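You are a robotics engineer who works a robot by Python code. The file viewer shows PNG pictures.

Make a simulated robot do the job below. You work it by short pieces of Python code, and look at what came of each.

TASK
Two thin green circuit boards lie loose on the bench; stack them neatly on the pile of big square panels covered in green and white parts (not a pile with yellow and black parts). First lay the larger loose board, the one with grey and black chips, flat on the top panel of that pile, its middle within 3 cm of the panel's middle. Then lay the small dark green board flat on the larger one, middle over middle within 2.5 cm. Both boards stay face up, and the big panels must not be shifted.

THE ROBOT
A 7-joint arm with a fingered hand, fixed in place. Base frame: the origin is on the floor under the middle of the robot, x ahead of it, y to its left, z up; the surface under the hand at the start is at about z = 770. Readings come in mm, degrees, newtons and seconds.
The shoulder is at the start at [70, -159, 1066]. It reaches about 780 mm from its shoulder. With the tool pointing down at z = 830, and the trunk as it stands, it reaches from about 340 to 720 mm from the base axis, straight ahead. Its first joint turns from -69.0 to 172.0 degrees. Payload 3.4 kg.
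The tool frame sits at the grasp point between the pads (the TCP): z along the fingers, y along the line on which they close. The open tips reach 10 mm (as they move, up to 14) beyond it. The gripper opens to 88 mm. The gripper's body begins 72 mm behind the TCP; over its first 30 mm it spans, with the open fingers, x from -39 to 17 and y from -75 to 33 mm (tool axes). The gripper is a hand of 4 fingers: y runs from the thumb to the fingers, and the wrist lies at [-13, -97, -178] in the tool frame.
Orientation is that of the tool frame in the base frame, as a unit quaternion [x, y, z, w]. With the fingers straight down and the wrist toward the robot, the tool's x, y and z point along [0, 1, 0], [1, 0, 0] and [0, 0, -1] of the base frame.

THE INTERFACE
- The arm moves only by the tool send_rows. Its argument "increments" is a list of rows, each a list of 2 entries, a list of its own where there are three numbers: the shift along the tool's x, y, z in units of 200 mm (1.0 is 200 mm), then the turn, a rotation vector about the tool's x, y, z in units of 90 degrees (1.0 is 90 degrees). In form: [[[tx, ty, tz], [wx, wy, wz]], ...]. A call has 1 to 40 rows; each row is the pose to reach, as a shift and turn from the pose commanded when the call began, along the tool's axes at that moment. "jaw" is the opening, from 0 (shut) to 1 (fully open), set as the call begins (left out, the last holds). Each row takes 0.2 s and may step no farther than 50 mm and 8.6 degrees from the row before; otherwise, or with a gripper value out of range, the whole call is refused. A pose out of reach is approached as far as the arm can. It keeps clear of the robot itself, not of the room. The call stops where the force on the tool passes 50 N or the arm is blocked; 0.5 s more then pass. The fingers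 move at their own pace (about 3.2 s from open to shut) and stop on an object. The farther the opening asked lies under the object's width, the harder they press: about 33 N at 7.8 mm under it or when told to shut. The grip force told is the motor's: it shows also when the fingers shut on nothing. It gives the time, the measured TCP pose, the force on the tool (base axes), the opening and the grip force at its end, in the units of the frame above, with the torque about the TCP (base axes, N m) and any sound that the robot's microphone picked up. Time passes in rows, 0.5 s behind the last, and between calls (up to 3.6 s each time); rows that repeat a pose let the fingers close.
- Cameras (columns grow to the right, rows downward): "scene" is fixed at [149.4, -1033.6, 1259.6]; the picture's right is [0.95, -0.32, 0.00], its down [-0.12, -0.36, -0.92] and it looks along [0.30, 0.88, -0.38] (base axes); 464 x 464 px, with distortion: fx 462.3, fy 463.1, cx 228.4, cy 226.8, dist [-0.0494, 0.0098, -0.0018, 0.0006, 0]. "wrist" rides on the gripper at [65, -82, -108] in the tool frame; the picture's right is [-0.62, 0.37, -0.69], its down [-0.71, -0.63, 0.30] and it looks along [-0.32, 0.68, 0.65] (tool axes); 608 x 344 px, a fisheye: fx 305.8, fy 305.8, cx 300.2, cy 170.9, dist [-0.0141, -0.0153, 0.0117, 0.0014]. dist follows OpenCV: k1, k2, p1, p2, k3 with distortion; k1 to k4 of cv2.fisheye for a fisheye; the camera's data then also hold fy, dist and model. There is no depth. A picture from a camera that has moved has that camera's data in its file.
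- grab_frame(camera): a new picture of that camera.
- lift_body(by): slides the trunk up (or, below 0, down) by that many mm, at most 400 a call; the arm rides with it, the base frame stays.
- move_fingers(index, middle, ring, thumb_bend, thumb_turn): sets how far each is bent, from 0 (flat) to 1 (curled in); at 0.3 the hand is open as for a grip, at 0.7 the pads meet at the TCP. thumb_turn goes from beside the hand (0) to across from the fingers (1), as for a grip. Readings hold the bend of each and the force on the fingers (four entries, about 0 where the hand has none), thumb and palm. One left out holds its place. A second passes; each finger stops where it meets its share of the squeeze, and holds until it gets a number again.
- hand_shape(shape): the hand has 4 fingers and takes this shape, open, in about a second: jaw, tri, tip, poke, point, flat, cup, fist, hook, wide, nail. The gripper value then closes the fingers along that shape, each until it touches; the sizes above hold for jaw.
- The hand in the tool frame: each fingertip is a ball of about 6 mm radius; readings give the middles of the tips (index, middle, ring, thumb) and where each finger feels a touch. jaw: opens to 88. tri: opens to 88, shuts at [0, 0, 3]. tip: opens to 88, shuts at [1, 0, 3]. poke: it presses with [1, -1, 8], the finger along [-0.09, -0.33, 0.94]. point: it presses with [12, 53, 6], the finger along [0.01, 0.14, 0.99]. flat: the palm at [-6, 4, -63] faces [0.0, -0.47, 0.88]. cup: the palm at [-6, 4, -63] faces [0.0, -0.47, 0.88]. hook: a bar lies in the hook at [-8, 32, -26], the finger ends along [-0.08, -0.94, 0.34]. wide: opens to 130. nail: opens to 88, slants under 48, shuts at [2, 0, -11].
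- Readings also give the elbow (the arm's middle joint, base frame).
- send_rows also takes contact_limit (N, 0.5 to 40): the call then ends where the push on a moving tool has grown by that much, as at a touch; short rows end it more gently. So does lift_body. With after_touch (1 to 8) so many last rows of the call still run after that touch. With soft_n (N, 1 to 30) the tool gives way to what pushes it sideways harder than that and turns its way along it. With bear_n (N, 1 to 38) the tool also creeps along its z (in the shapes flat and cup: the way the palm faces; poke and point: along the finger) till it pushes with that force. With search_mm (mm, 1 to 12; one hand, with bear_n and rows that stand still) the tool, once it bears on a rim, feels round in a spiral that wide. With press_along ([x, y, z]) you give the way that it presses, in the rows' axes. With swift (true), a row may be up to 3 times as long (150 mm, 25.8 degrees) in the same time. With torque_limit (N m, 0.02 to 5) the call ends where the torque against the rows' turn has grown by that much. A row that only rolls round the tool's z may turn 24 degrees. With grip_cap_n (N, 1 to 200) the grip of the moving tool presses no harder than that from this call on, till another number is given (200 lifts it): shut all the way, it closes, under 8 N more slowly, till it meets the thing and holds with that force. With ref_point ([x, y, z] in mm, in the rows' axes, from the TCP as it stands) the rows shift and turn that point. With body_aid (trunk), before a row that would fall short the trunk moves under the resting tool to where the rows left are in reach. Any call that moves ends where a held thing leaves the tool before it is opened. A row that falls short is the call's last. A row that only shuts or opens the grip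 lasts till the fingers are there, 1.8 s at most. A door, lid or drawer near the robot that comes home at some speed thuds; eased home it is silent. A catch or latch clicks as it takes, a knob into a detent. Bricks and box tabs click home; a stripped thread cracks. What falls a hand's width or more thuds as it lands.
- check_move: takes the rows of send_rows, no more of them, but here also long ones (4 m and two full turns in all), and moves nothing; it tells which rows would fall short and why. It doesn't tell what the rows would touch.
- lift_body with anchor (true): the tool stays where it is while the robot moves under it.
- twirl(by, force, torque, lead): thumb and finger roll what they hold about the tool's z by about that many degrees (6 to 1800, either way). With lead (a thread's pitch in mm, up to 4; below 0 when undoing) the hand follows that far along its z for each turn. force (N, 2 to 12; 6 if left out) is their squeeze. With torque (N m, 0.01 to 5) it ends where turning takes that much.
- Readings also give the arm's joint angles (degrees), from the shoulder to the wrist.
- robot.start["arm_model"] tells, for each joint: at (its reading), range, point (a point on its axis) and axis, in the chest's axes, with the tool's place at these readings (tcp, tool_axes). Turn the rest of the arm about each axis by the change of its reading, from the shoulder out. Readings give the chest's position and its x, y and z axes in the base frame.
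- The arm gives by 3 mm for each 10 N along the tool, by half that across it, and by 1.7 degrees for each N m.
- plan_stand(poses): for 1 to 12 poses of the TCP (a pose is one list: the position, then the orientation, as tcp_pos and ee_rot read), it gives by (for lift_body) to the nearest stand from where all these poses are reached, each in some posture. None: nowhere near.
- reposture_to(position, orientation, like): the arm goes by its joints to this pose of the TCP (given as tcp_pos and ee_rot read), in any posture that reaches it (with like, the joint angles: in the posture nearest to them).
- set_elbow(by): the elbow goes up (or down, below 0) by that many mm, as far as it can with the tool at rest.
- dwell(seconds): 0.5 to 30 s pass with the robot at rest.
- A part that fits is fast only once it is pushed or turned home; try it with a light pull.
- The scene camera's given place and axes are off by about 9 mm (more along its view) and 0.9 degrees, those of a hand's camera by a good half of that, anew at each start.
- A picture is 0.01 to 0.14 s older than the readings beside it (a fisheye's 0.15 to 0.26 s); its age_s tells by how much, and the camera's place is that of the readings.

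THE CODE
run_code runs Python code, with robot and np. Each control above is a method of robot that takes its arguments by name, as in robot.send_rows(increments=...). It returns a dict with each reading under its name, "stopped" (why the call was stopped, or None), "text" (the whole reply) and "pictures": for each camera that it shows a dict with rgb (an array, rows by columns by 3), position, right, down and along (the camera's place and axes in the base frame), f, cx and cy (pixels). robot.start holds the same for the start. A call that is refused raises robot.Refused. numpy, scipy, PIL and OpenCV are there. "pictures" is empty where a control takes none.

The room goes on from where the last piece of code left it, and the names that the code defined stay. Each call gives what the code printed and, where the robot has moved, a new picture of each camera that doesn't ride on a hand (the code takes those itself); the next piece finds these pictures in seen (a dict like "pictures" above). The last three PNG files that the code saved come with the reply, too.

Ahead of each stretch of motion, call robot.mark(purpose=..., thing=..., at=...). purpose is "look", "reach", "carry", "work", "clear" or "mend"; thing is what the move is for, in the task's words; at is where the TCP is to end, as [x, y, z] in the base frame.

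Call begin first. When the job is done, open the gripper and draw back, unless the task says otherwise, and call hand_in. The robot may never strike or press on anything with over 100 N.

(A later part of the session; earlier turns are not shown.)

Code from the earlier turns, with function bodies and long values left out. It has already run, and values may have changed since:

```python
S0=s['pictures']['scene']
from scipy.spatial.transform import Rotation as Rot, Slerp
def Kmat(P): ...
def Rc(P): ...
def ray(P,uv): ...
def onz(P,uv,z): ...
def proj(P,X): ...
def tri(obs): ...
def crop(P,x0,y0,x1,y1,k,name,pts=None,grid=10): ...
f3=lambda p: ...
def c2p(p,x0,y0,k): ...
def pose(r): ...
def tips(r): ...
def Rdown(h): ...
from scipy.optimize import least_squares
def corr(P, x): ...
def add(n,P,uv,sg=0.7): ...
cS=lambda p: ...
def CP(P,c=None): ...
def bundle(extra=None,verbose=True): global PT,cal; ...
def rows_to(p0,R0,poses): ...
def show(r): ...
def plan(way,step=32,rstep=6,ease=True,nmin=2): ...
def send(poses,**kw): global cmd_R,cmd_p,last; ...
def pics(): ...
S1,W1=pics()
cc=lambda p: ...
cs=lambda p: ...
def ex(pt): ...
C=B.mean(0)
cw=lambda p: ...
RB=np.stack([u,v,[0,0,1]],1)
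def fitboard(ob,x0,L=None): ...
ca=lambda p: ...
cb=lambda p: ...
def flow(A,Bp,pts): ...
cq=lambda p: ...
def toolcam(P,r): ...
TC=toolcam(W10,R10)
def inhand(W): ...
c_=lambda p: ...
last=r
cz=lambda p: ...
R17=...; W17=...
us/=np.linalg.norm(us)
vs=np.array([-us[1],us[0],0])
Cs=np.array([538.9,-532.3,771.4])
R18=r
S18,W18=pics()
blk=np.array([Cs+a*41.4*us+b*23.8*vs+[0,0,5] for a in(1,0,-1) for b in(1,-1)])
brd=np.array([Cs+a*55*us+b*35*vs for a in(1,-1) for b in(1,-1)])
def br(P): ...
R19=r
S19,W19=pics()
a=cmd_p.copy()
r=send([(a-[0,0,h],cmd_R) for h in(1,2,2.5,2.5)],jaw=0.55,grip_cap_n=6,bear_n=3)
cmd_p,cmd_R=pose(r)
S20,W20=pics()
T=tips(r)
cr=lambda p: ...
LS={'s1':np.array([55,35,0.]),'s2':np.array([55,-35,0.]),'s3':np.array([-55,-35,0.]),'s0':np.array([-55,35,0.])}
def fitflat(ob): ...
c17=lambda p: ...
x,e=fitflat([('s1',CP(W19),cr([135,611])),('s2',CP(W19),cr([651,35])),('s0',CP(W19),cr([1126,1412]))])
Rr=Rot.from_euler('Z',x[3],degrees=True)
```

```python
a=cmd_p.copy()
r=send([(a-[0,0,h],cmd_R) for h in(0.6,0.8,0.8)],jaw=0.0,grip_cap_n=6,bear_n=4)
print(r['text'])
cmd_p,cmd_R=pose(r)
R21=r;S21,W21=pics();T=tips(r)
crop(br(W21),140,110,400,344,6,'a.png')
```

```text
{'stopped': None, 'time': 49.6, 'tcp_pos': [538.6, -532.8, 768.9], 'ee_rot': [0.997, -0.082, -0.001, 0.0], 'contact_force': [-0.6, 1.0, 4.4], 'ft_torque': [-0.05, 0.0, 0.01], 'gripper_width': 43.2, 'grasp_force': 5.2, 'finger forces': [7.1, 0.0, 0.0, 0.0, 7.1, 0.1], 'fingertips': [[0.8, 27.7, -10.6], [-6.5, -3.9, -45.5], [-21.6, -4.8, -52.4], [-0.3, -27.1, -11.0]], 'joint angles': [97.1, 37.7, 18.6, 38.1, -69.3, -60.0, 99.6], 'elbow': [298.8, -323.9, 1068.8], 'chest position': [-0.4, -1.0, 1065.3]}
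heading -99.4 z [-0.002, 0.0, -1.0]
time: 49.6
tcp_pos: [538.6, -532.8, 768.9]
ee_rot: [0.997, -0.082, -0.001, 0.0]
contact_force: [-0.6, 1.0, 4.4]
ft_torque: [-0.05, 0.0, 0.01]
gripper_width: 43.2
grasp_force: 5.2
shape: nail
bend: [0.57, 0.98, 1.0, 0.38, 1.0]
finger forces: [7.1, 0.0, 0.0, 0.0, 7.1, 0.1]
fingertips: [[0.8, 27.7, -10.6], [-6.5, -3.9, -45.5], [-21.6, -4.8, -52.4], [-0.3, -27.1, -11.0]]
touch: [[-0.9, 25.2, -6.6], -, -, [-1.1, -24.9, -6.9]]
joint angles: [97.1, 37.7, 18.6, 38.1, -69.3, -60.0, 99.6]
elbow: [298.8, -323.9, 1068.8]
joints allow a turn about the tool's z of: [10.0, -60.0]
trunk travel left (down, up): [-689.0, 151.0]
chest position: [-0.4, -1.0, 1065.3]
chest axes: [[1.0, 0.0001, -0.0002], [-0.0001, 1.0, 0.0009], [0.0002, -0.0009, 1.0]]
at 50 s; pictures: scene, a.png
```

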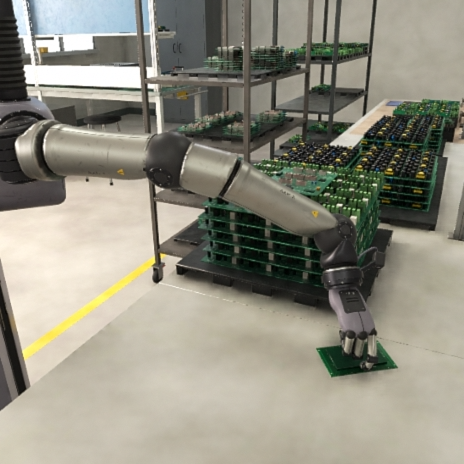

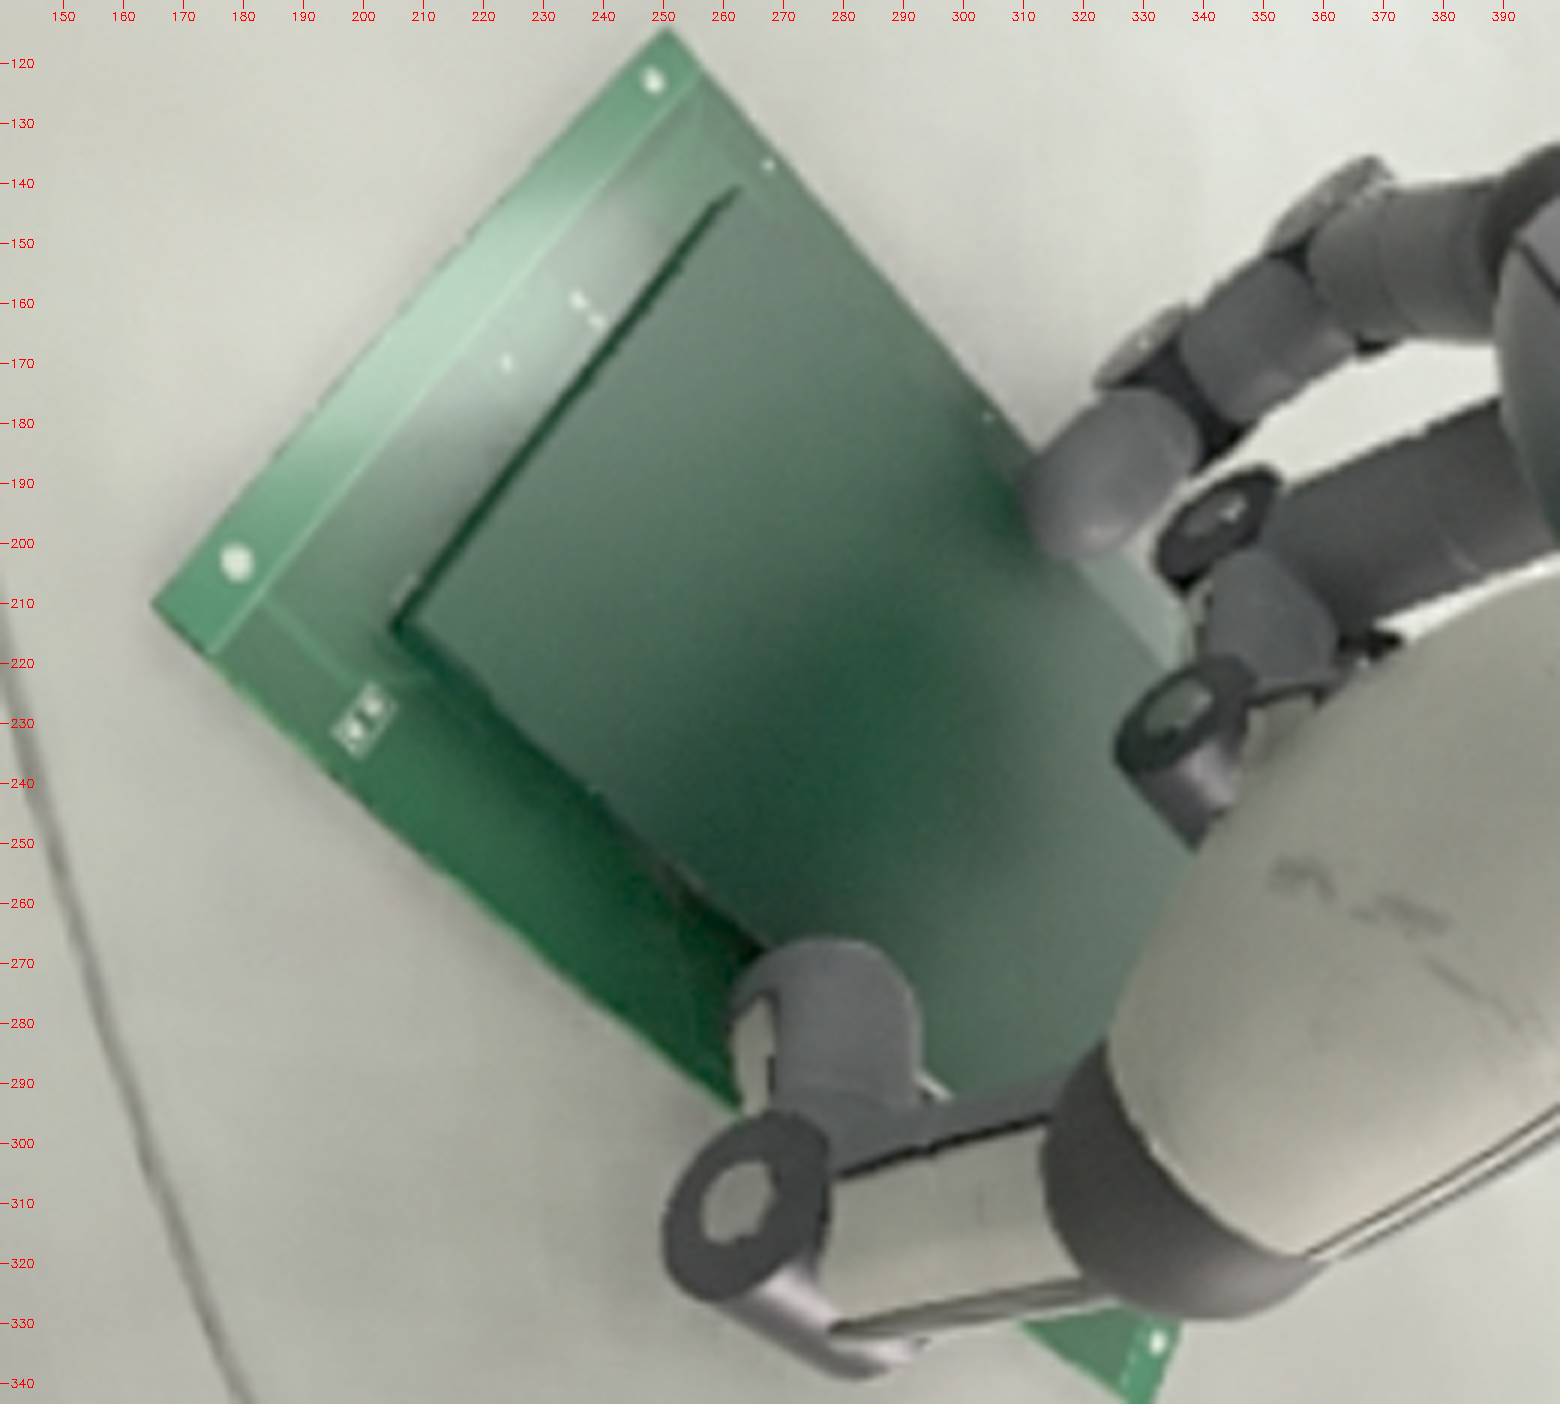

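```python
fs=cr([[237,563],[654,80],[1158,1340],[769,164],[579,300],[506,362],[355,730],[373,706],[988,416]]);Xs0=onz(TC,fs,-3.0)
def inhand2(W):
    q=fs+flow(W21,W,fs)
    o=least_squares(lambda x:(proj(TC,Rot.from_rotvec(x[3:],degrees=True).apply(Xs0-[0,0,-6])+[0,0,-6]+x[:3])-q).ravel(),np.zeros(6),loss='soft_l1',f_scale=.3)
    print('in hand',np.round(o.x,2).tolist(),np.round(np.median(np.abs(o.fun)),2));return o.x
tch=lambda r:print([l for l in r['text'].split('\n') if l.startswith('touch') or 'sound' in l])
robot.mark(purpose='carry',thing='small dark green board',at=[616,-166,960])
a=cmd_p.copy()
r=send([(a+[0,0,h],cmd_R) for h in(1.5,4,7,10,12)]);tch(r)
S22,W22=pics();inhand2(W22)
crop(br(W22),140,110,400,344,6,'a.png');crop(br(S22),300,290,410,390,11,'b.png')
```

```text
{'stopped': None, 'time': 51.0, 'tcp_pos': [538.7, -531.3, 778.1], 'ee_rot': [0.997, -0.082, -0.002, -0.001], 'contact_force': [0.0, 0.1, -0.5], 'ft_torque': [-0.01, 0.04, -0.01], 'gripper_width': 42.7, 'grasp_force': 5.8, 'finger forces': [6.0, 0.0, 0.0, 0.0, 5.9, 0.0], 'fingertips': [[0.8, 27.7, -10.6], [-7.4, -1.9, -47.8], [-21.0, -3.7, -55.1], [1.0, -28.0, -10.9]], 'joint angles': [99.9, 38.1, 17.6, 40.6, -69.9, -60.5, 100.1], 'elbow': [294.5, -325.0, 1079.9], 'chest position': [1.4, -1.5, 1066.1]}
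heading -99.4 z [-0.004, 0.002, -1.0]
['touch: [[-3.3, 26.6, -5.2], -, -, [-1.6, -23.7, -4.3]]']
in hand [-1.32, -4.01, -1.65, -2.1, 1.26, -5.92] 5.69
at 51 s; pictures: scene, a.png, b.png
```

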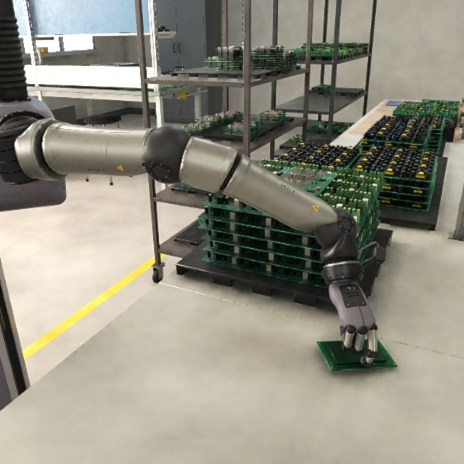

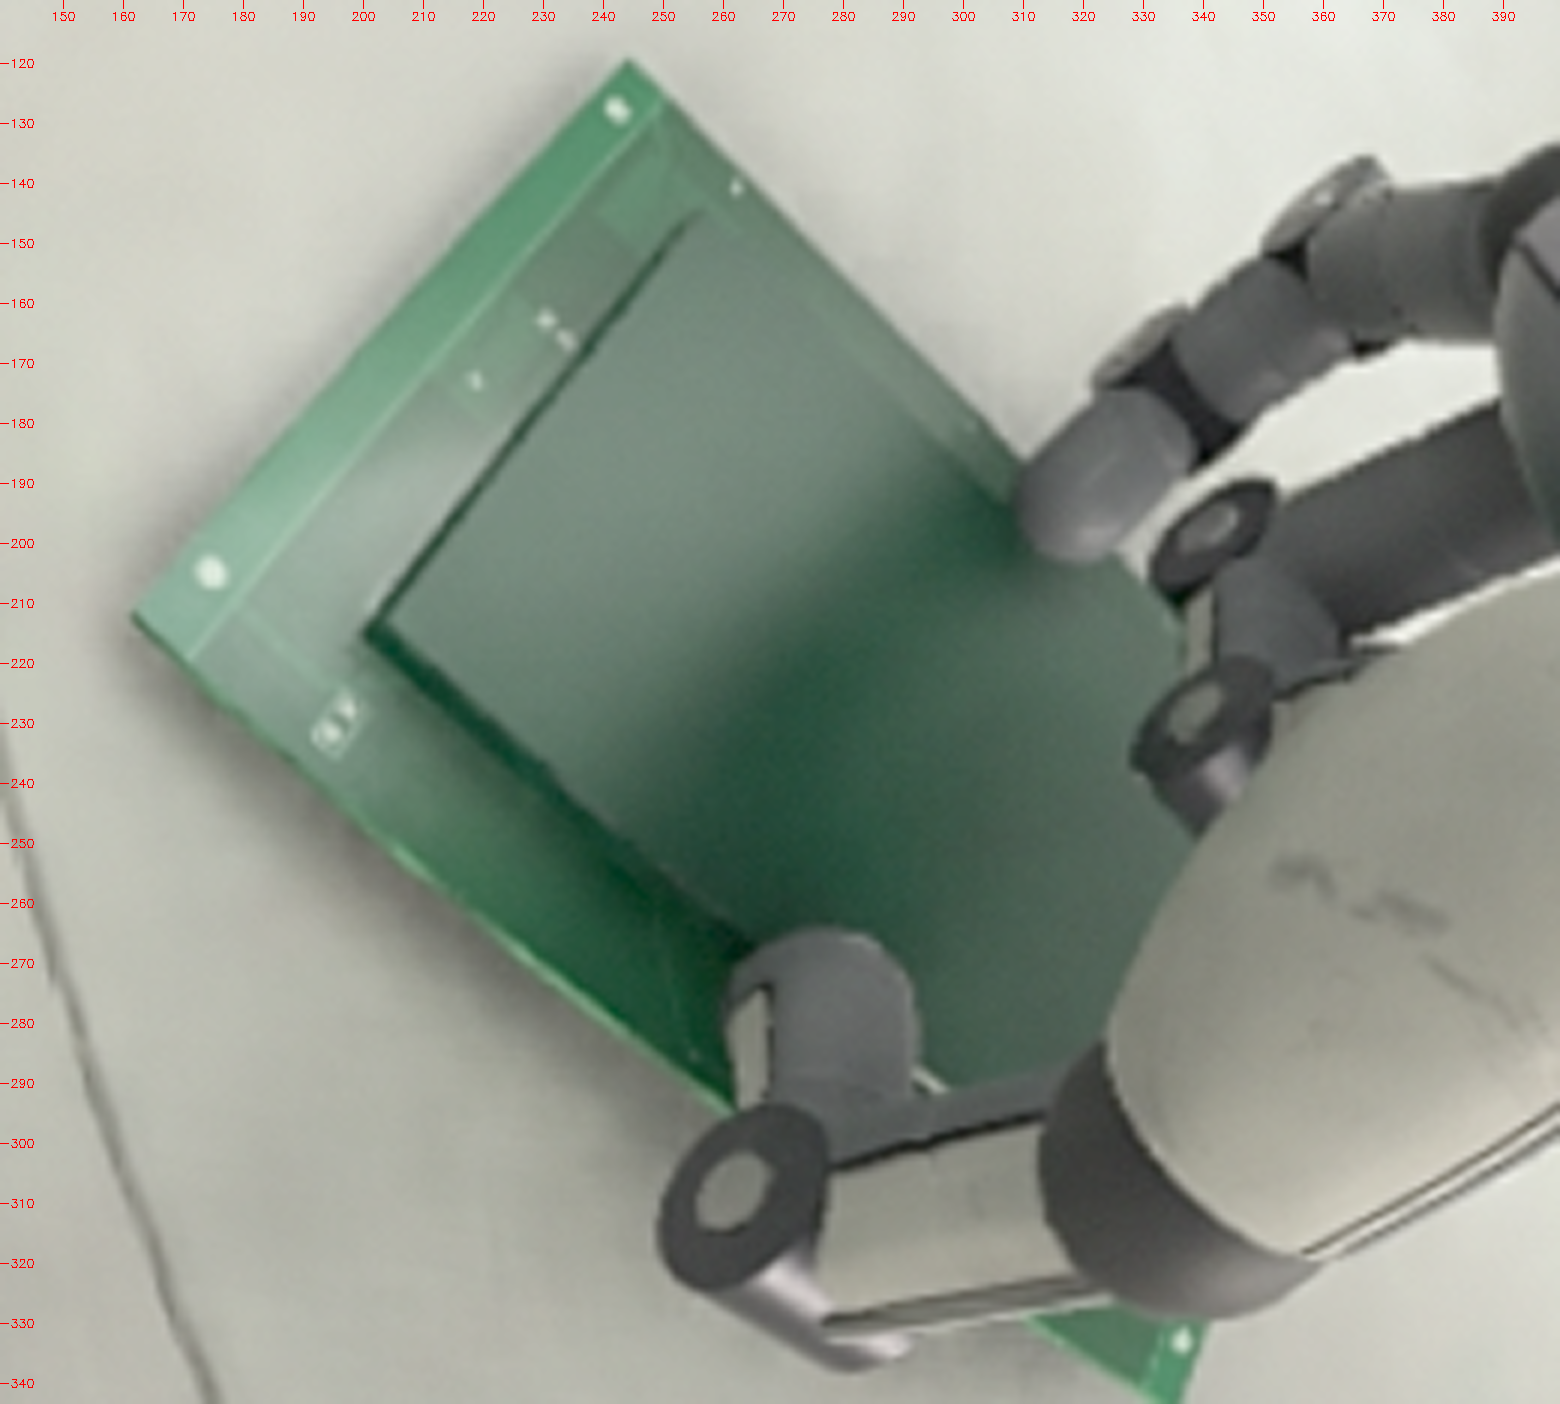

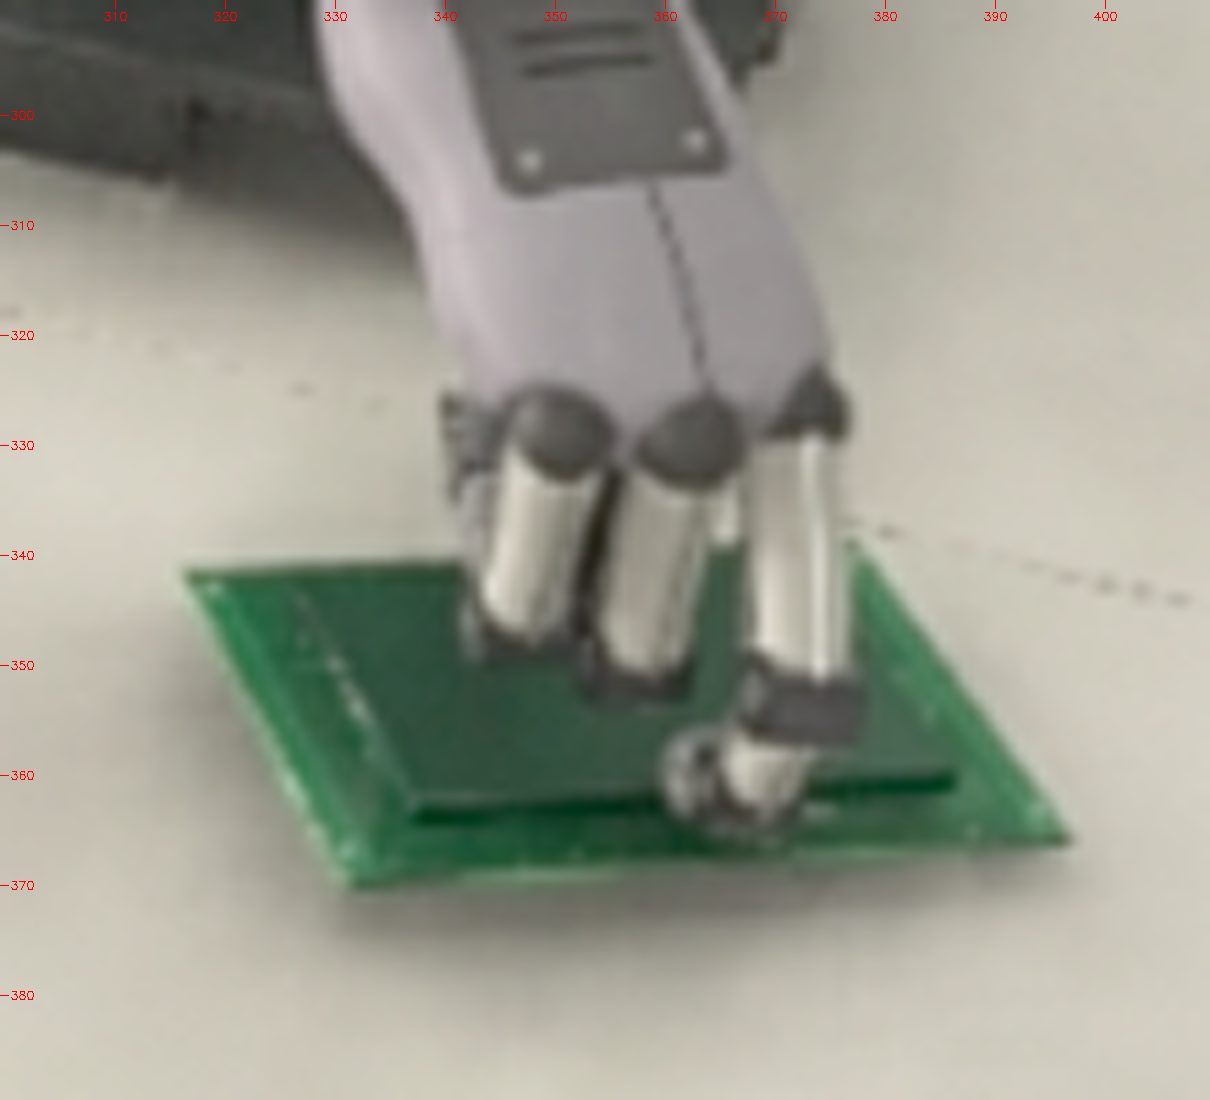

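```python
def refine(W,pts,rad):
    g=W['rgb'][...,0].astype(float);out=[]
    for (x,y),r_ in zip(pts,rad):
        for _ in range(3):
            n=int(np.ceil(r_))+1;xs,ys=np.meshgrid(np.arange(round(x)-n,round(x)+n+1),np.arange(round(y)-n,min(343,round(y)+n)+1))
            d=np.hypot(xs-x,ys-y);pt=g[ys,xs];m=d<=r_
            w_=np.clip(pt-(0.55*np.median(pt[(d>r_-1)&(d<=r_+.5)])+0.45*pt[d<=1.5].max()),0,None)*m
            if w_.sum()>0:x,y=(w_*xs).sum()/w_.sum(),(w_*ys).sum()/w_.sum()
        out.append((x,y))
    return np.array(out)
rad=[4,3,3,1.8,2,2,2,2]
f0=refine(W21,fs[:8],rad);Xs0=onz(TC,f0,-3.0)
def inhand3(W,guess):
    q=refine(W,guess,rad)
    o=least_squares(lambda x:(proj(TC,Rot.from_rotvec(x[3:],degrees=True).apply(Xs0-[-2.5,0,-5])+[-2.5,0,-5]+x[:3])-q).ravel(),np.zeros(6),loss='soft_l1',f_scale=.3)
    print('in hand',np.round(o.x,2).tolist(),np.round(np.abs(o.fun).max(),2));return q,o.x
q22,x22=inhand3(W22,cr([[211,573],[617,109],[1182,1341],[736,187],[546,320],[475,380],[331,733],[349,709]]))
```

```text
in hand [0.16, 0.45, 1.76, 0.85, -4.81, 0.34] 0.32
at 51 s; pictures: none, as the robot has not moved
```

```python
a=cmd_p.copy()
r=send([(a+[0,0,h],cmd_R) for h in(2,4,6,8,10)]);tch(r)
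S23,W23=pics();q23,x23=inhand3(W23,q22)
crop(br(W23),140,110,400,344,6,'a.png',q23);crop(br(S23),300,290,410,390,11,'b.png')
```

```text
{'stopped': None, 'time': 52.6, 'tcp_pos': [538.3, -532.3, 787.8], 'ee_rot': [0.997, -0.083, -0.002, -0.001], 'contact_force': [0.1, -0.5, -0.8], 'ft_torque': [0.0, 0.03, -0.01], 'gripper_width': 42.7, 'grasp_force': 5.8, 'finger forces': [6.0, 0.1, 0.0, 0.1, 6.0, 0.0], 'fingertips': [[0.8, 27.7, -10.6], [-7.4, -1.9, -47.8], [-21.0, -3.7, -55.1], [1.0, -28.0, -10.9]], 'joint angles': [101.8, 38.4, 17.0, 41.6, -70.0, -61.1, 99.8], 'elbow': [295.9, -325.4, 1084.2], 'chest position': [1.4, -1.5, 1066.1]}
heading -99.5 z [-0.004, 0.002, -1.0]
['touch: [[-2.8, 26.4, -4.8], -, -, [-2.6, -24.1, -4.3]]']
in hand [0.18, 0.43, 1.74, 0.85, -4.81, 0.35] 0.31
at 53 s; pictures: scene, a.png, b.png
```

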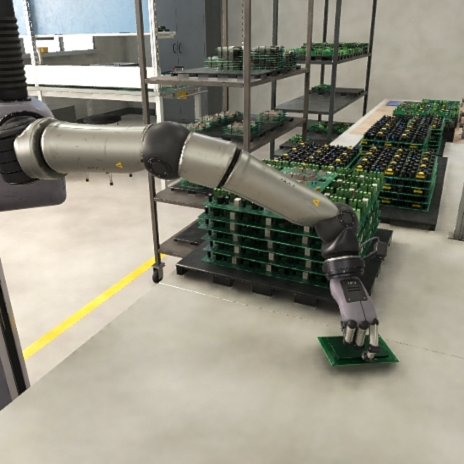

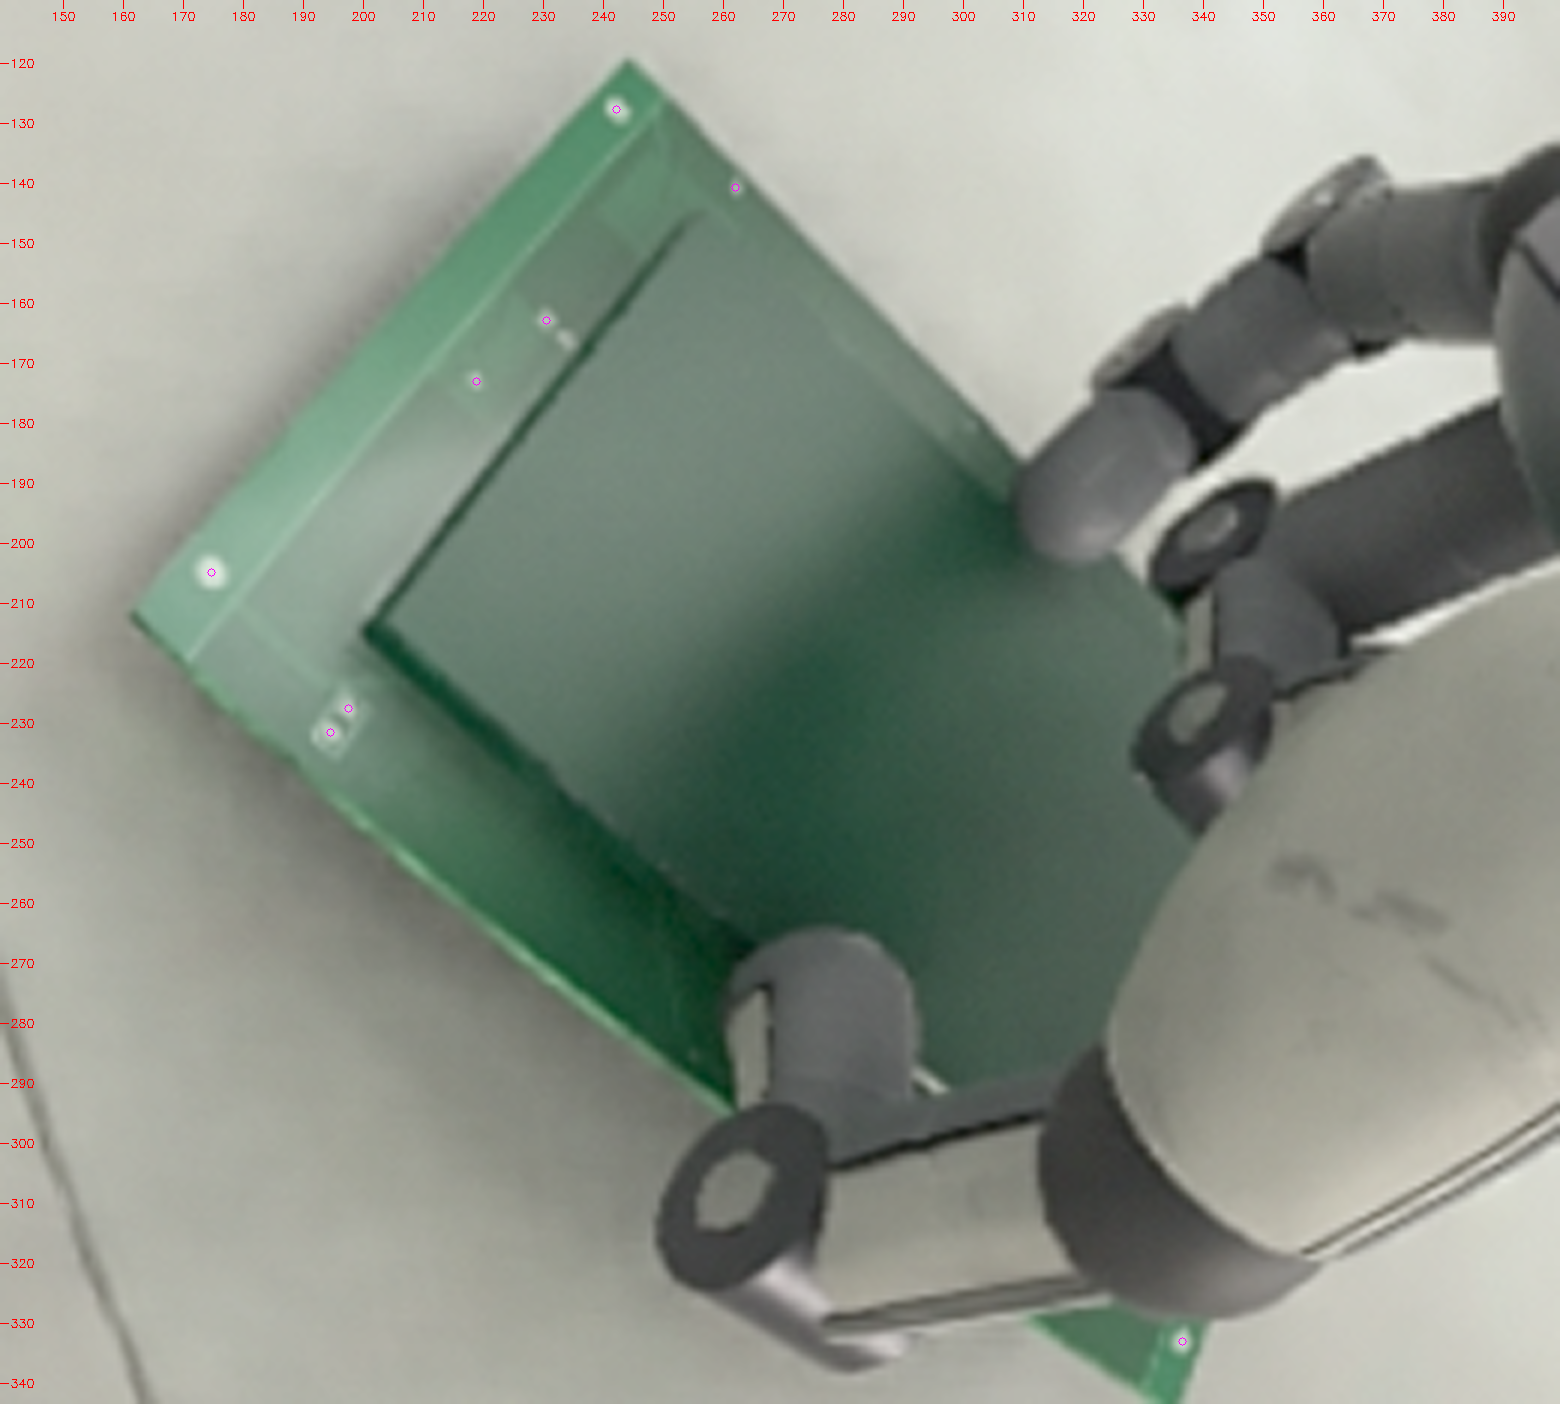

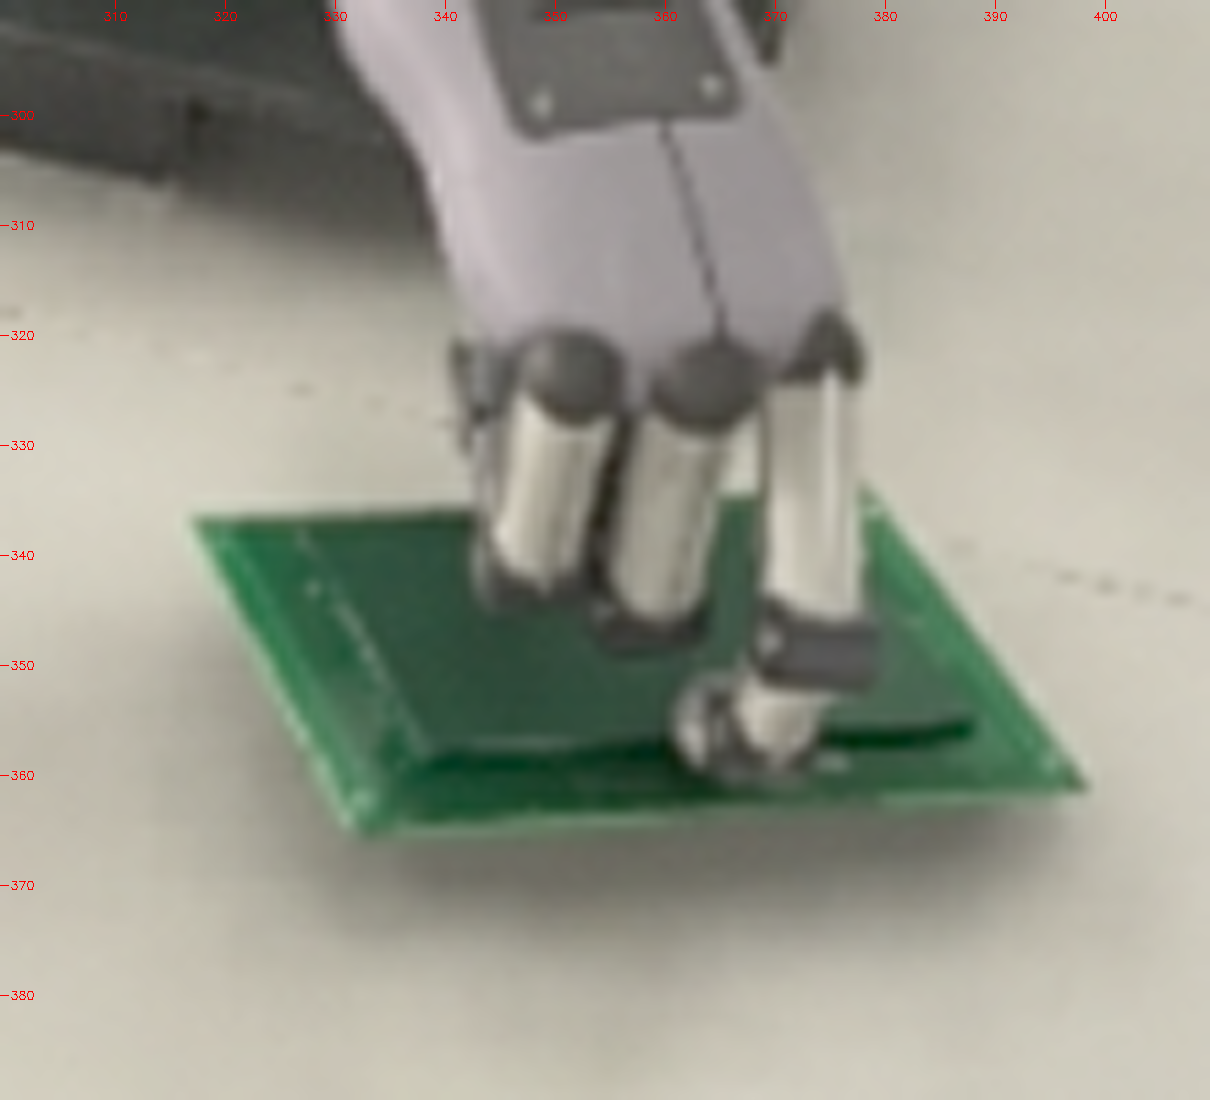

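```python
for a_,b_ in[([638,935],[799,581]),([660,942],[835,588])]:
    X,e=tri([(CP(W1),f3(a_)),(CP(S0),cs(b_))]);print('blue cap',(X-C)@RB,e)
RL=Rot.from_euler('Z',44.3,degrees=True)
Rp2=Rdown(-45.7)*Rot.from_rotvec(x23[3:],degrees=True).inv()
pl=np.array([615.8,-165.8,0])+RL.apply([-1.5,2.0,0]);pl[2]=978;print(pl)
robot.mark(purpose='carry',thing='small dark green board',at=[pl[0],pl[1],961])
sl=Slerp([0,1],Rot.concatenate([cmd_R,Rp2]))
ps=plan([([535,-530,900],sl(.08)),([545,-485,1014],sl(.3)),([pl[0]-7,pl[1]-32,1003],Rp2),(pl,Rp2)],step=30)
ck=robot.check_move(increments=rows_to(cmd_p,cmd_R,ps+[(pl-[0,0,20],Rp2)]))['text'];print(len(ps),ck)
if ck.startswith('every row'):
    r=send(ps);tch(r)
    R24=r;S24,W24=pics();q24,x24=inhand3(W24,q23)
    crop(W24,0,0,608,344,3,'a.png',q24,grid=20);crop(S24,180,90,400,250,6,'b.png')
```

```text
blue cap [-19.9 -35.1   7.2] [0.1, 0.1]
blue cap [-18.1 -41.3   7.8] [0.1, 0.1]
[ 613.3 -165.4  978. ]
22 every row is in reach
fingertips at the last pose, as now bent (base frame): [[632.0, -185.0, 966.0], [603.0, -171.0, 1003.0], [592.0, -180.0, 1008.0], [593.0, -145.0, 966.0]]
{'stopped': None, 'time': 57.7, 'tcp_pos': [612.8, -165.8, 975.8], 'ee_rot': [0.924, 0.381, 0.04, -0.01], 'contact_force': [0.4, 0.2, -0.1], 'ft_torque': [-0.02, 0.0, 0.01], 'gripper_width': 42.7, 'grasp_force': 5.9, 'finger forces': [5.9, 0.1, 0.0, 0.1, 6.0, 0.1], 'fingertips': [[0.8, 27.7, -10.6], [-7.4, -1.9, -47.8], [-21.0, -3.7, -55.1], [1.0, -28.0, -10.9]], 'joint angles': [136.9, 18.2, 30.3, 83.8, -78.3, -58.3, 95.8], 'elbow': [276.8, -232.5, 1247.4], 'chest position': [1.9, -0.1, 1066.6]}
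heading -45.2 z [0.066, 0.049, -0.997]
['touch: [[-2.8, 26.3, -4.3], -, -, [-2.5, -24.6, -4.3]]']
in hand [0.16, 0.5, 1.72, 0.73, -5.21, 0.37] 0.39
at 58 s; pictures: scene, a.png, b.png
```

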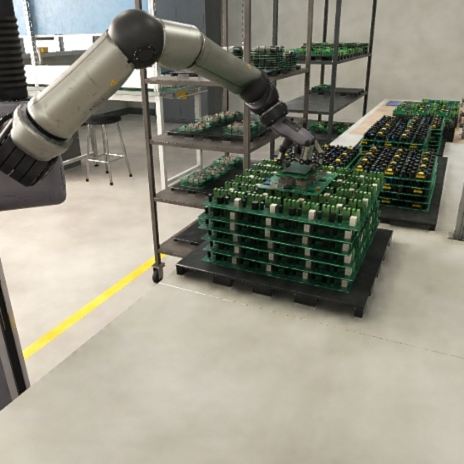

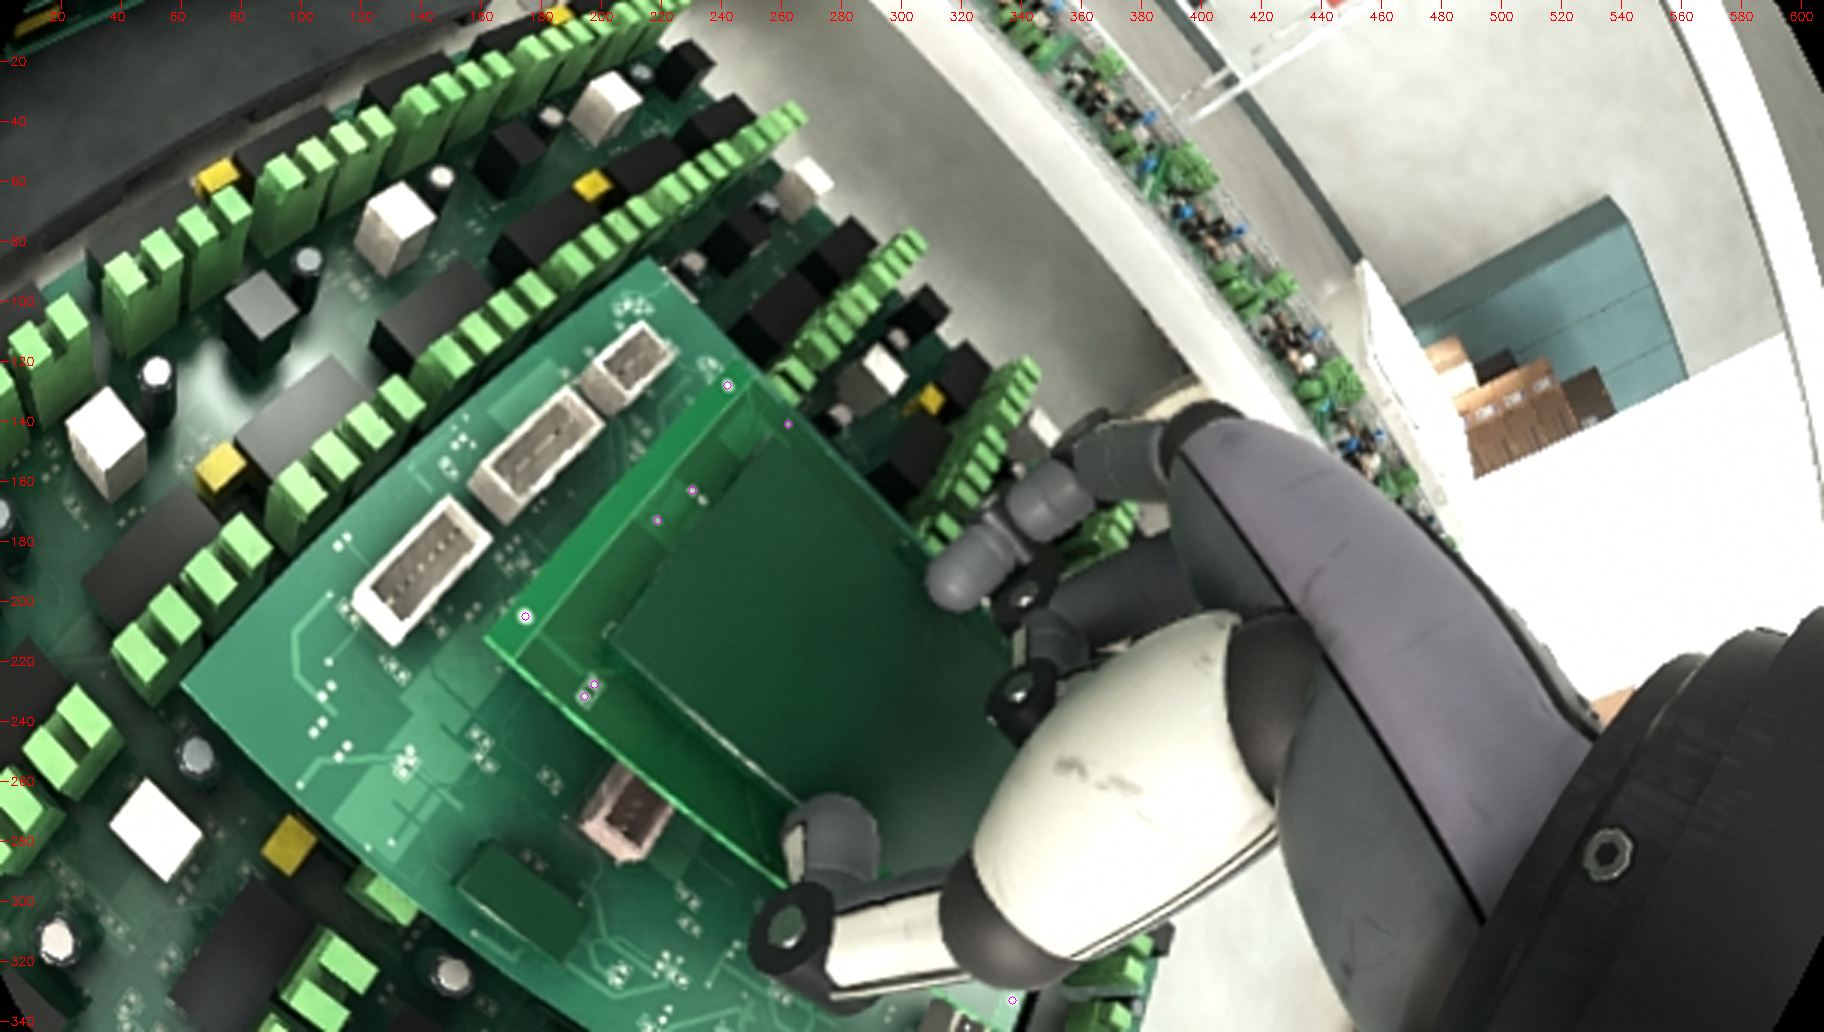

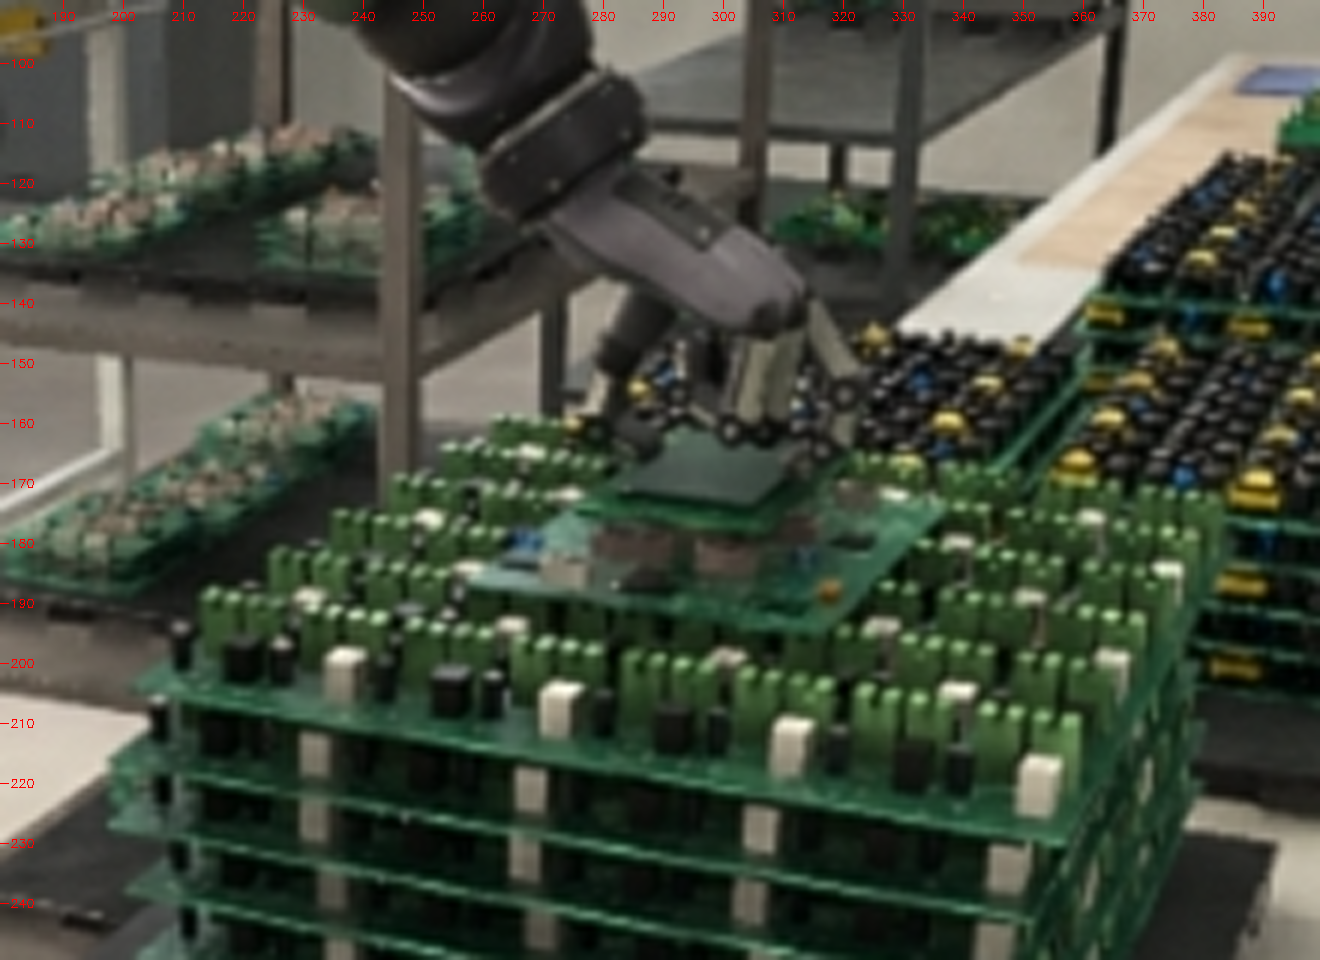

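```python
w=CP(W24)
xL2,e=fitboard([('B0',w,ca([180,684])),('B1',w,ca([651,257])),('far0',w,ca([425,566])),('far2',w,ca([637,355]))],np.r_[616,-165,951,45,0,0]);print(xL2,e)
p,R=pose(last);d=RL.inv().apply(p-xL2[:3]);print('offset',d)
if np.hypot(*d[:2])<7:
    a=cmd_p+RL.apply([0.6,-1.2,0])
    r=send([(a-[0,0,h],cmd_R) for h in(4,8,11,13,14.5,15.5,16.5,17.5,18.5,19.5,20.5,21.5)],contact_limit=2.5);tch(r)
    R25=r;S25,W25=pics();q25,x25=inhand3(W25,q24)
    crop(W25,0,0,608,344,3,'a.png',q25,grid=20);crop(S25,180,90,400,250,6,'b.png')
```

```text
[ 615.4 -161.9  956.3   44.     2.5    0.5] 0.9096265064982845
offset [-4.6 -1.  19.5]
{'stopped': "stopped in row 9: the force on the tool changed by as much as was asked; the commanded pose now lies on the row's line, as far along as the tool got", 'time': 59.9, 'tcp_pos': [614.2, -164.8, 960.7], 'ee_rot': [0.923, 0.381, 0.041, -0.01], 'contact_force': [-0.2, 0.6, -0.4], 'ft_torque': [-0.02, -0.01, 0.01], 'gripper_width': 42.7, 'grasp_force': 6.1, 'finger forces': [6.4, 0.0, 0.1, 0.0, 5.9, 0.1], 'fingertips': [[0.8, 27.7, -10.6], [-7.4, -1.9, -47.8], [-21.0, -3.7, -55.1], [1.0, -28.0, -10.9]], 'joint angles': [135.8, 17.5, 29.2, 84.6, -79.3, -56.5, 97.9], 'elbow': [277.9, -230.4, 1244.9], 'chest position': [1.7, -0.1, 1066.6]}
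heading -45.2 z [0.068, 0.05, -0.996]
['touch: [[-2.9, 26.7, -4.8], -, -, [-1.9, -23.4, -3.5]]']
in hand [0.18, 0.49, 1.69, 0.78, -4.87, 0.36] 0.2
at 60 s; pictures: scene, a.png, b.png
```

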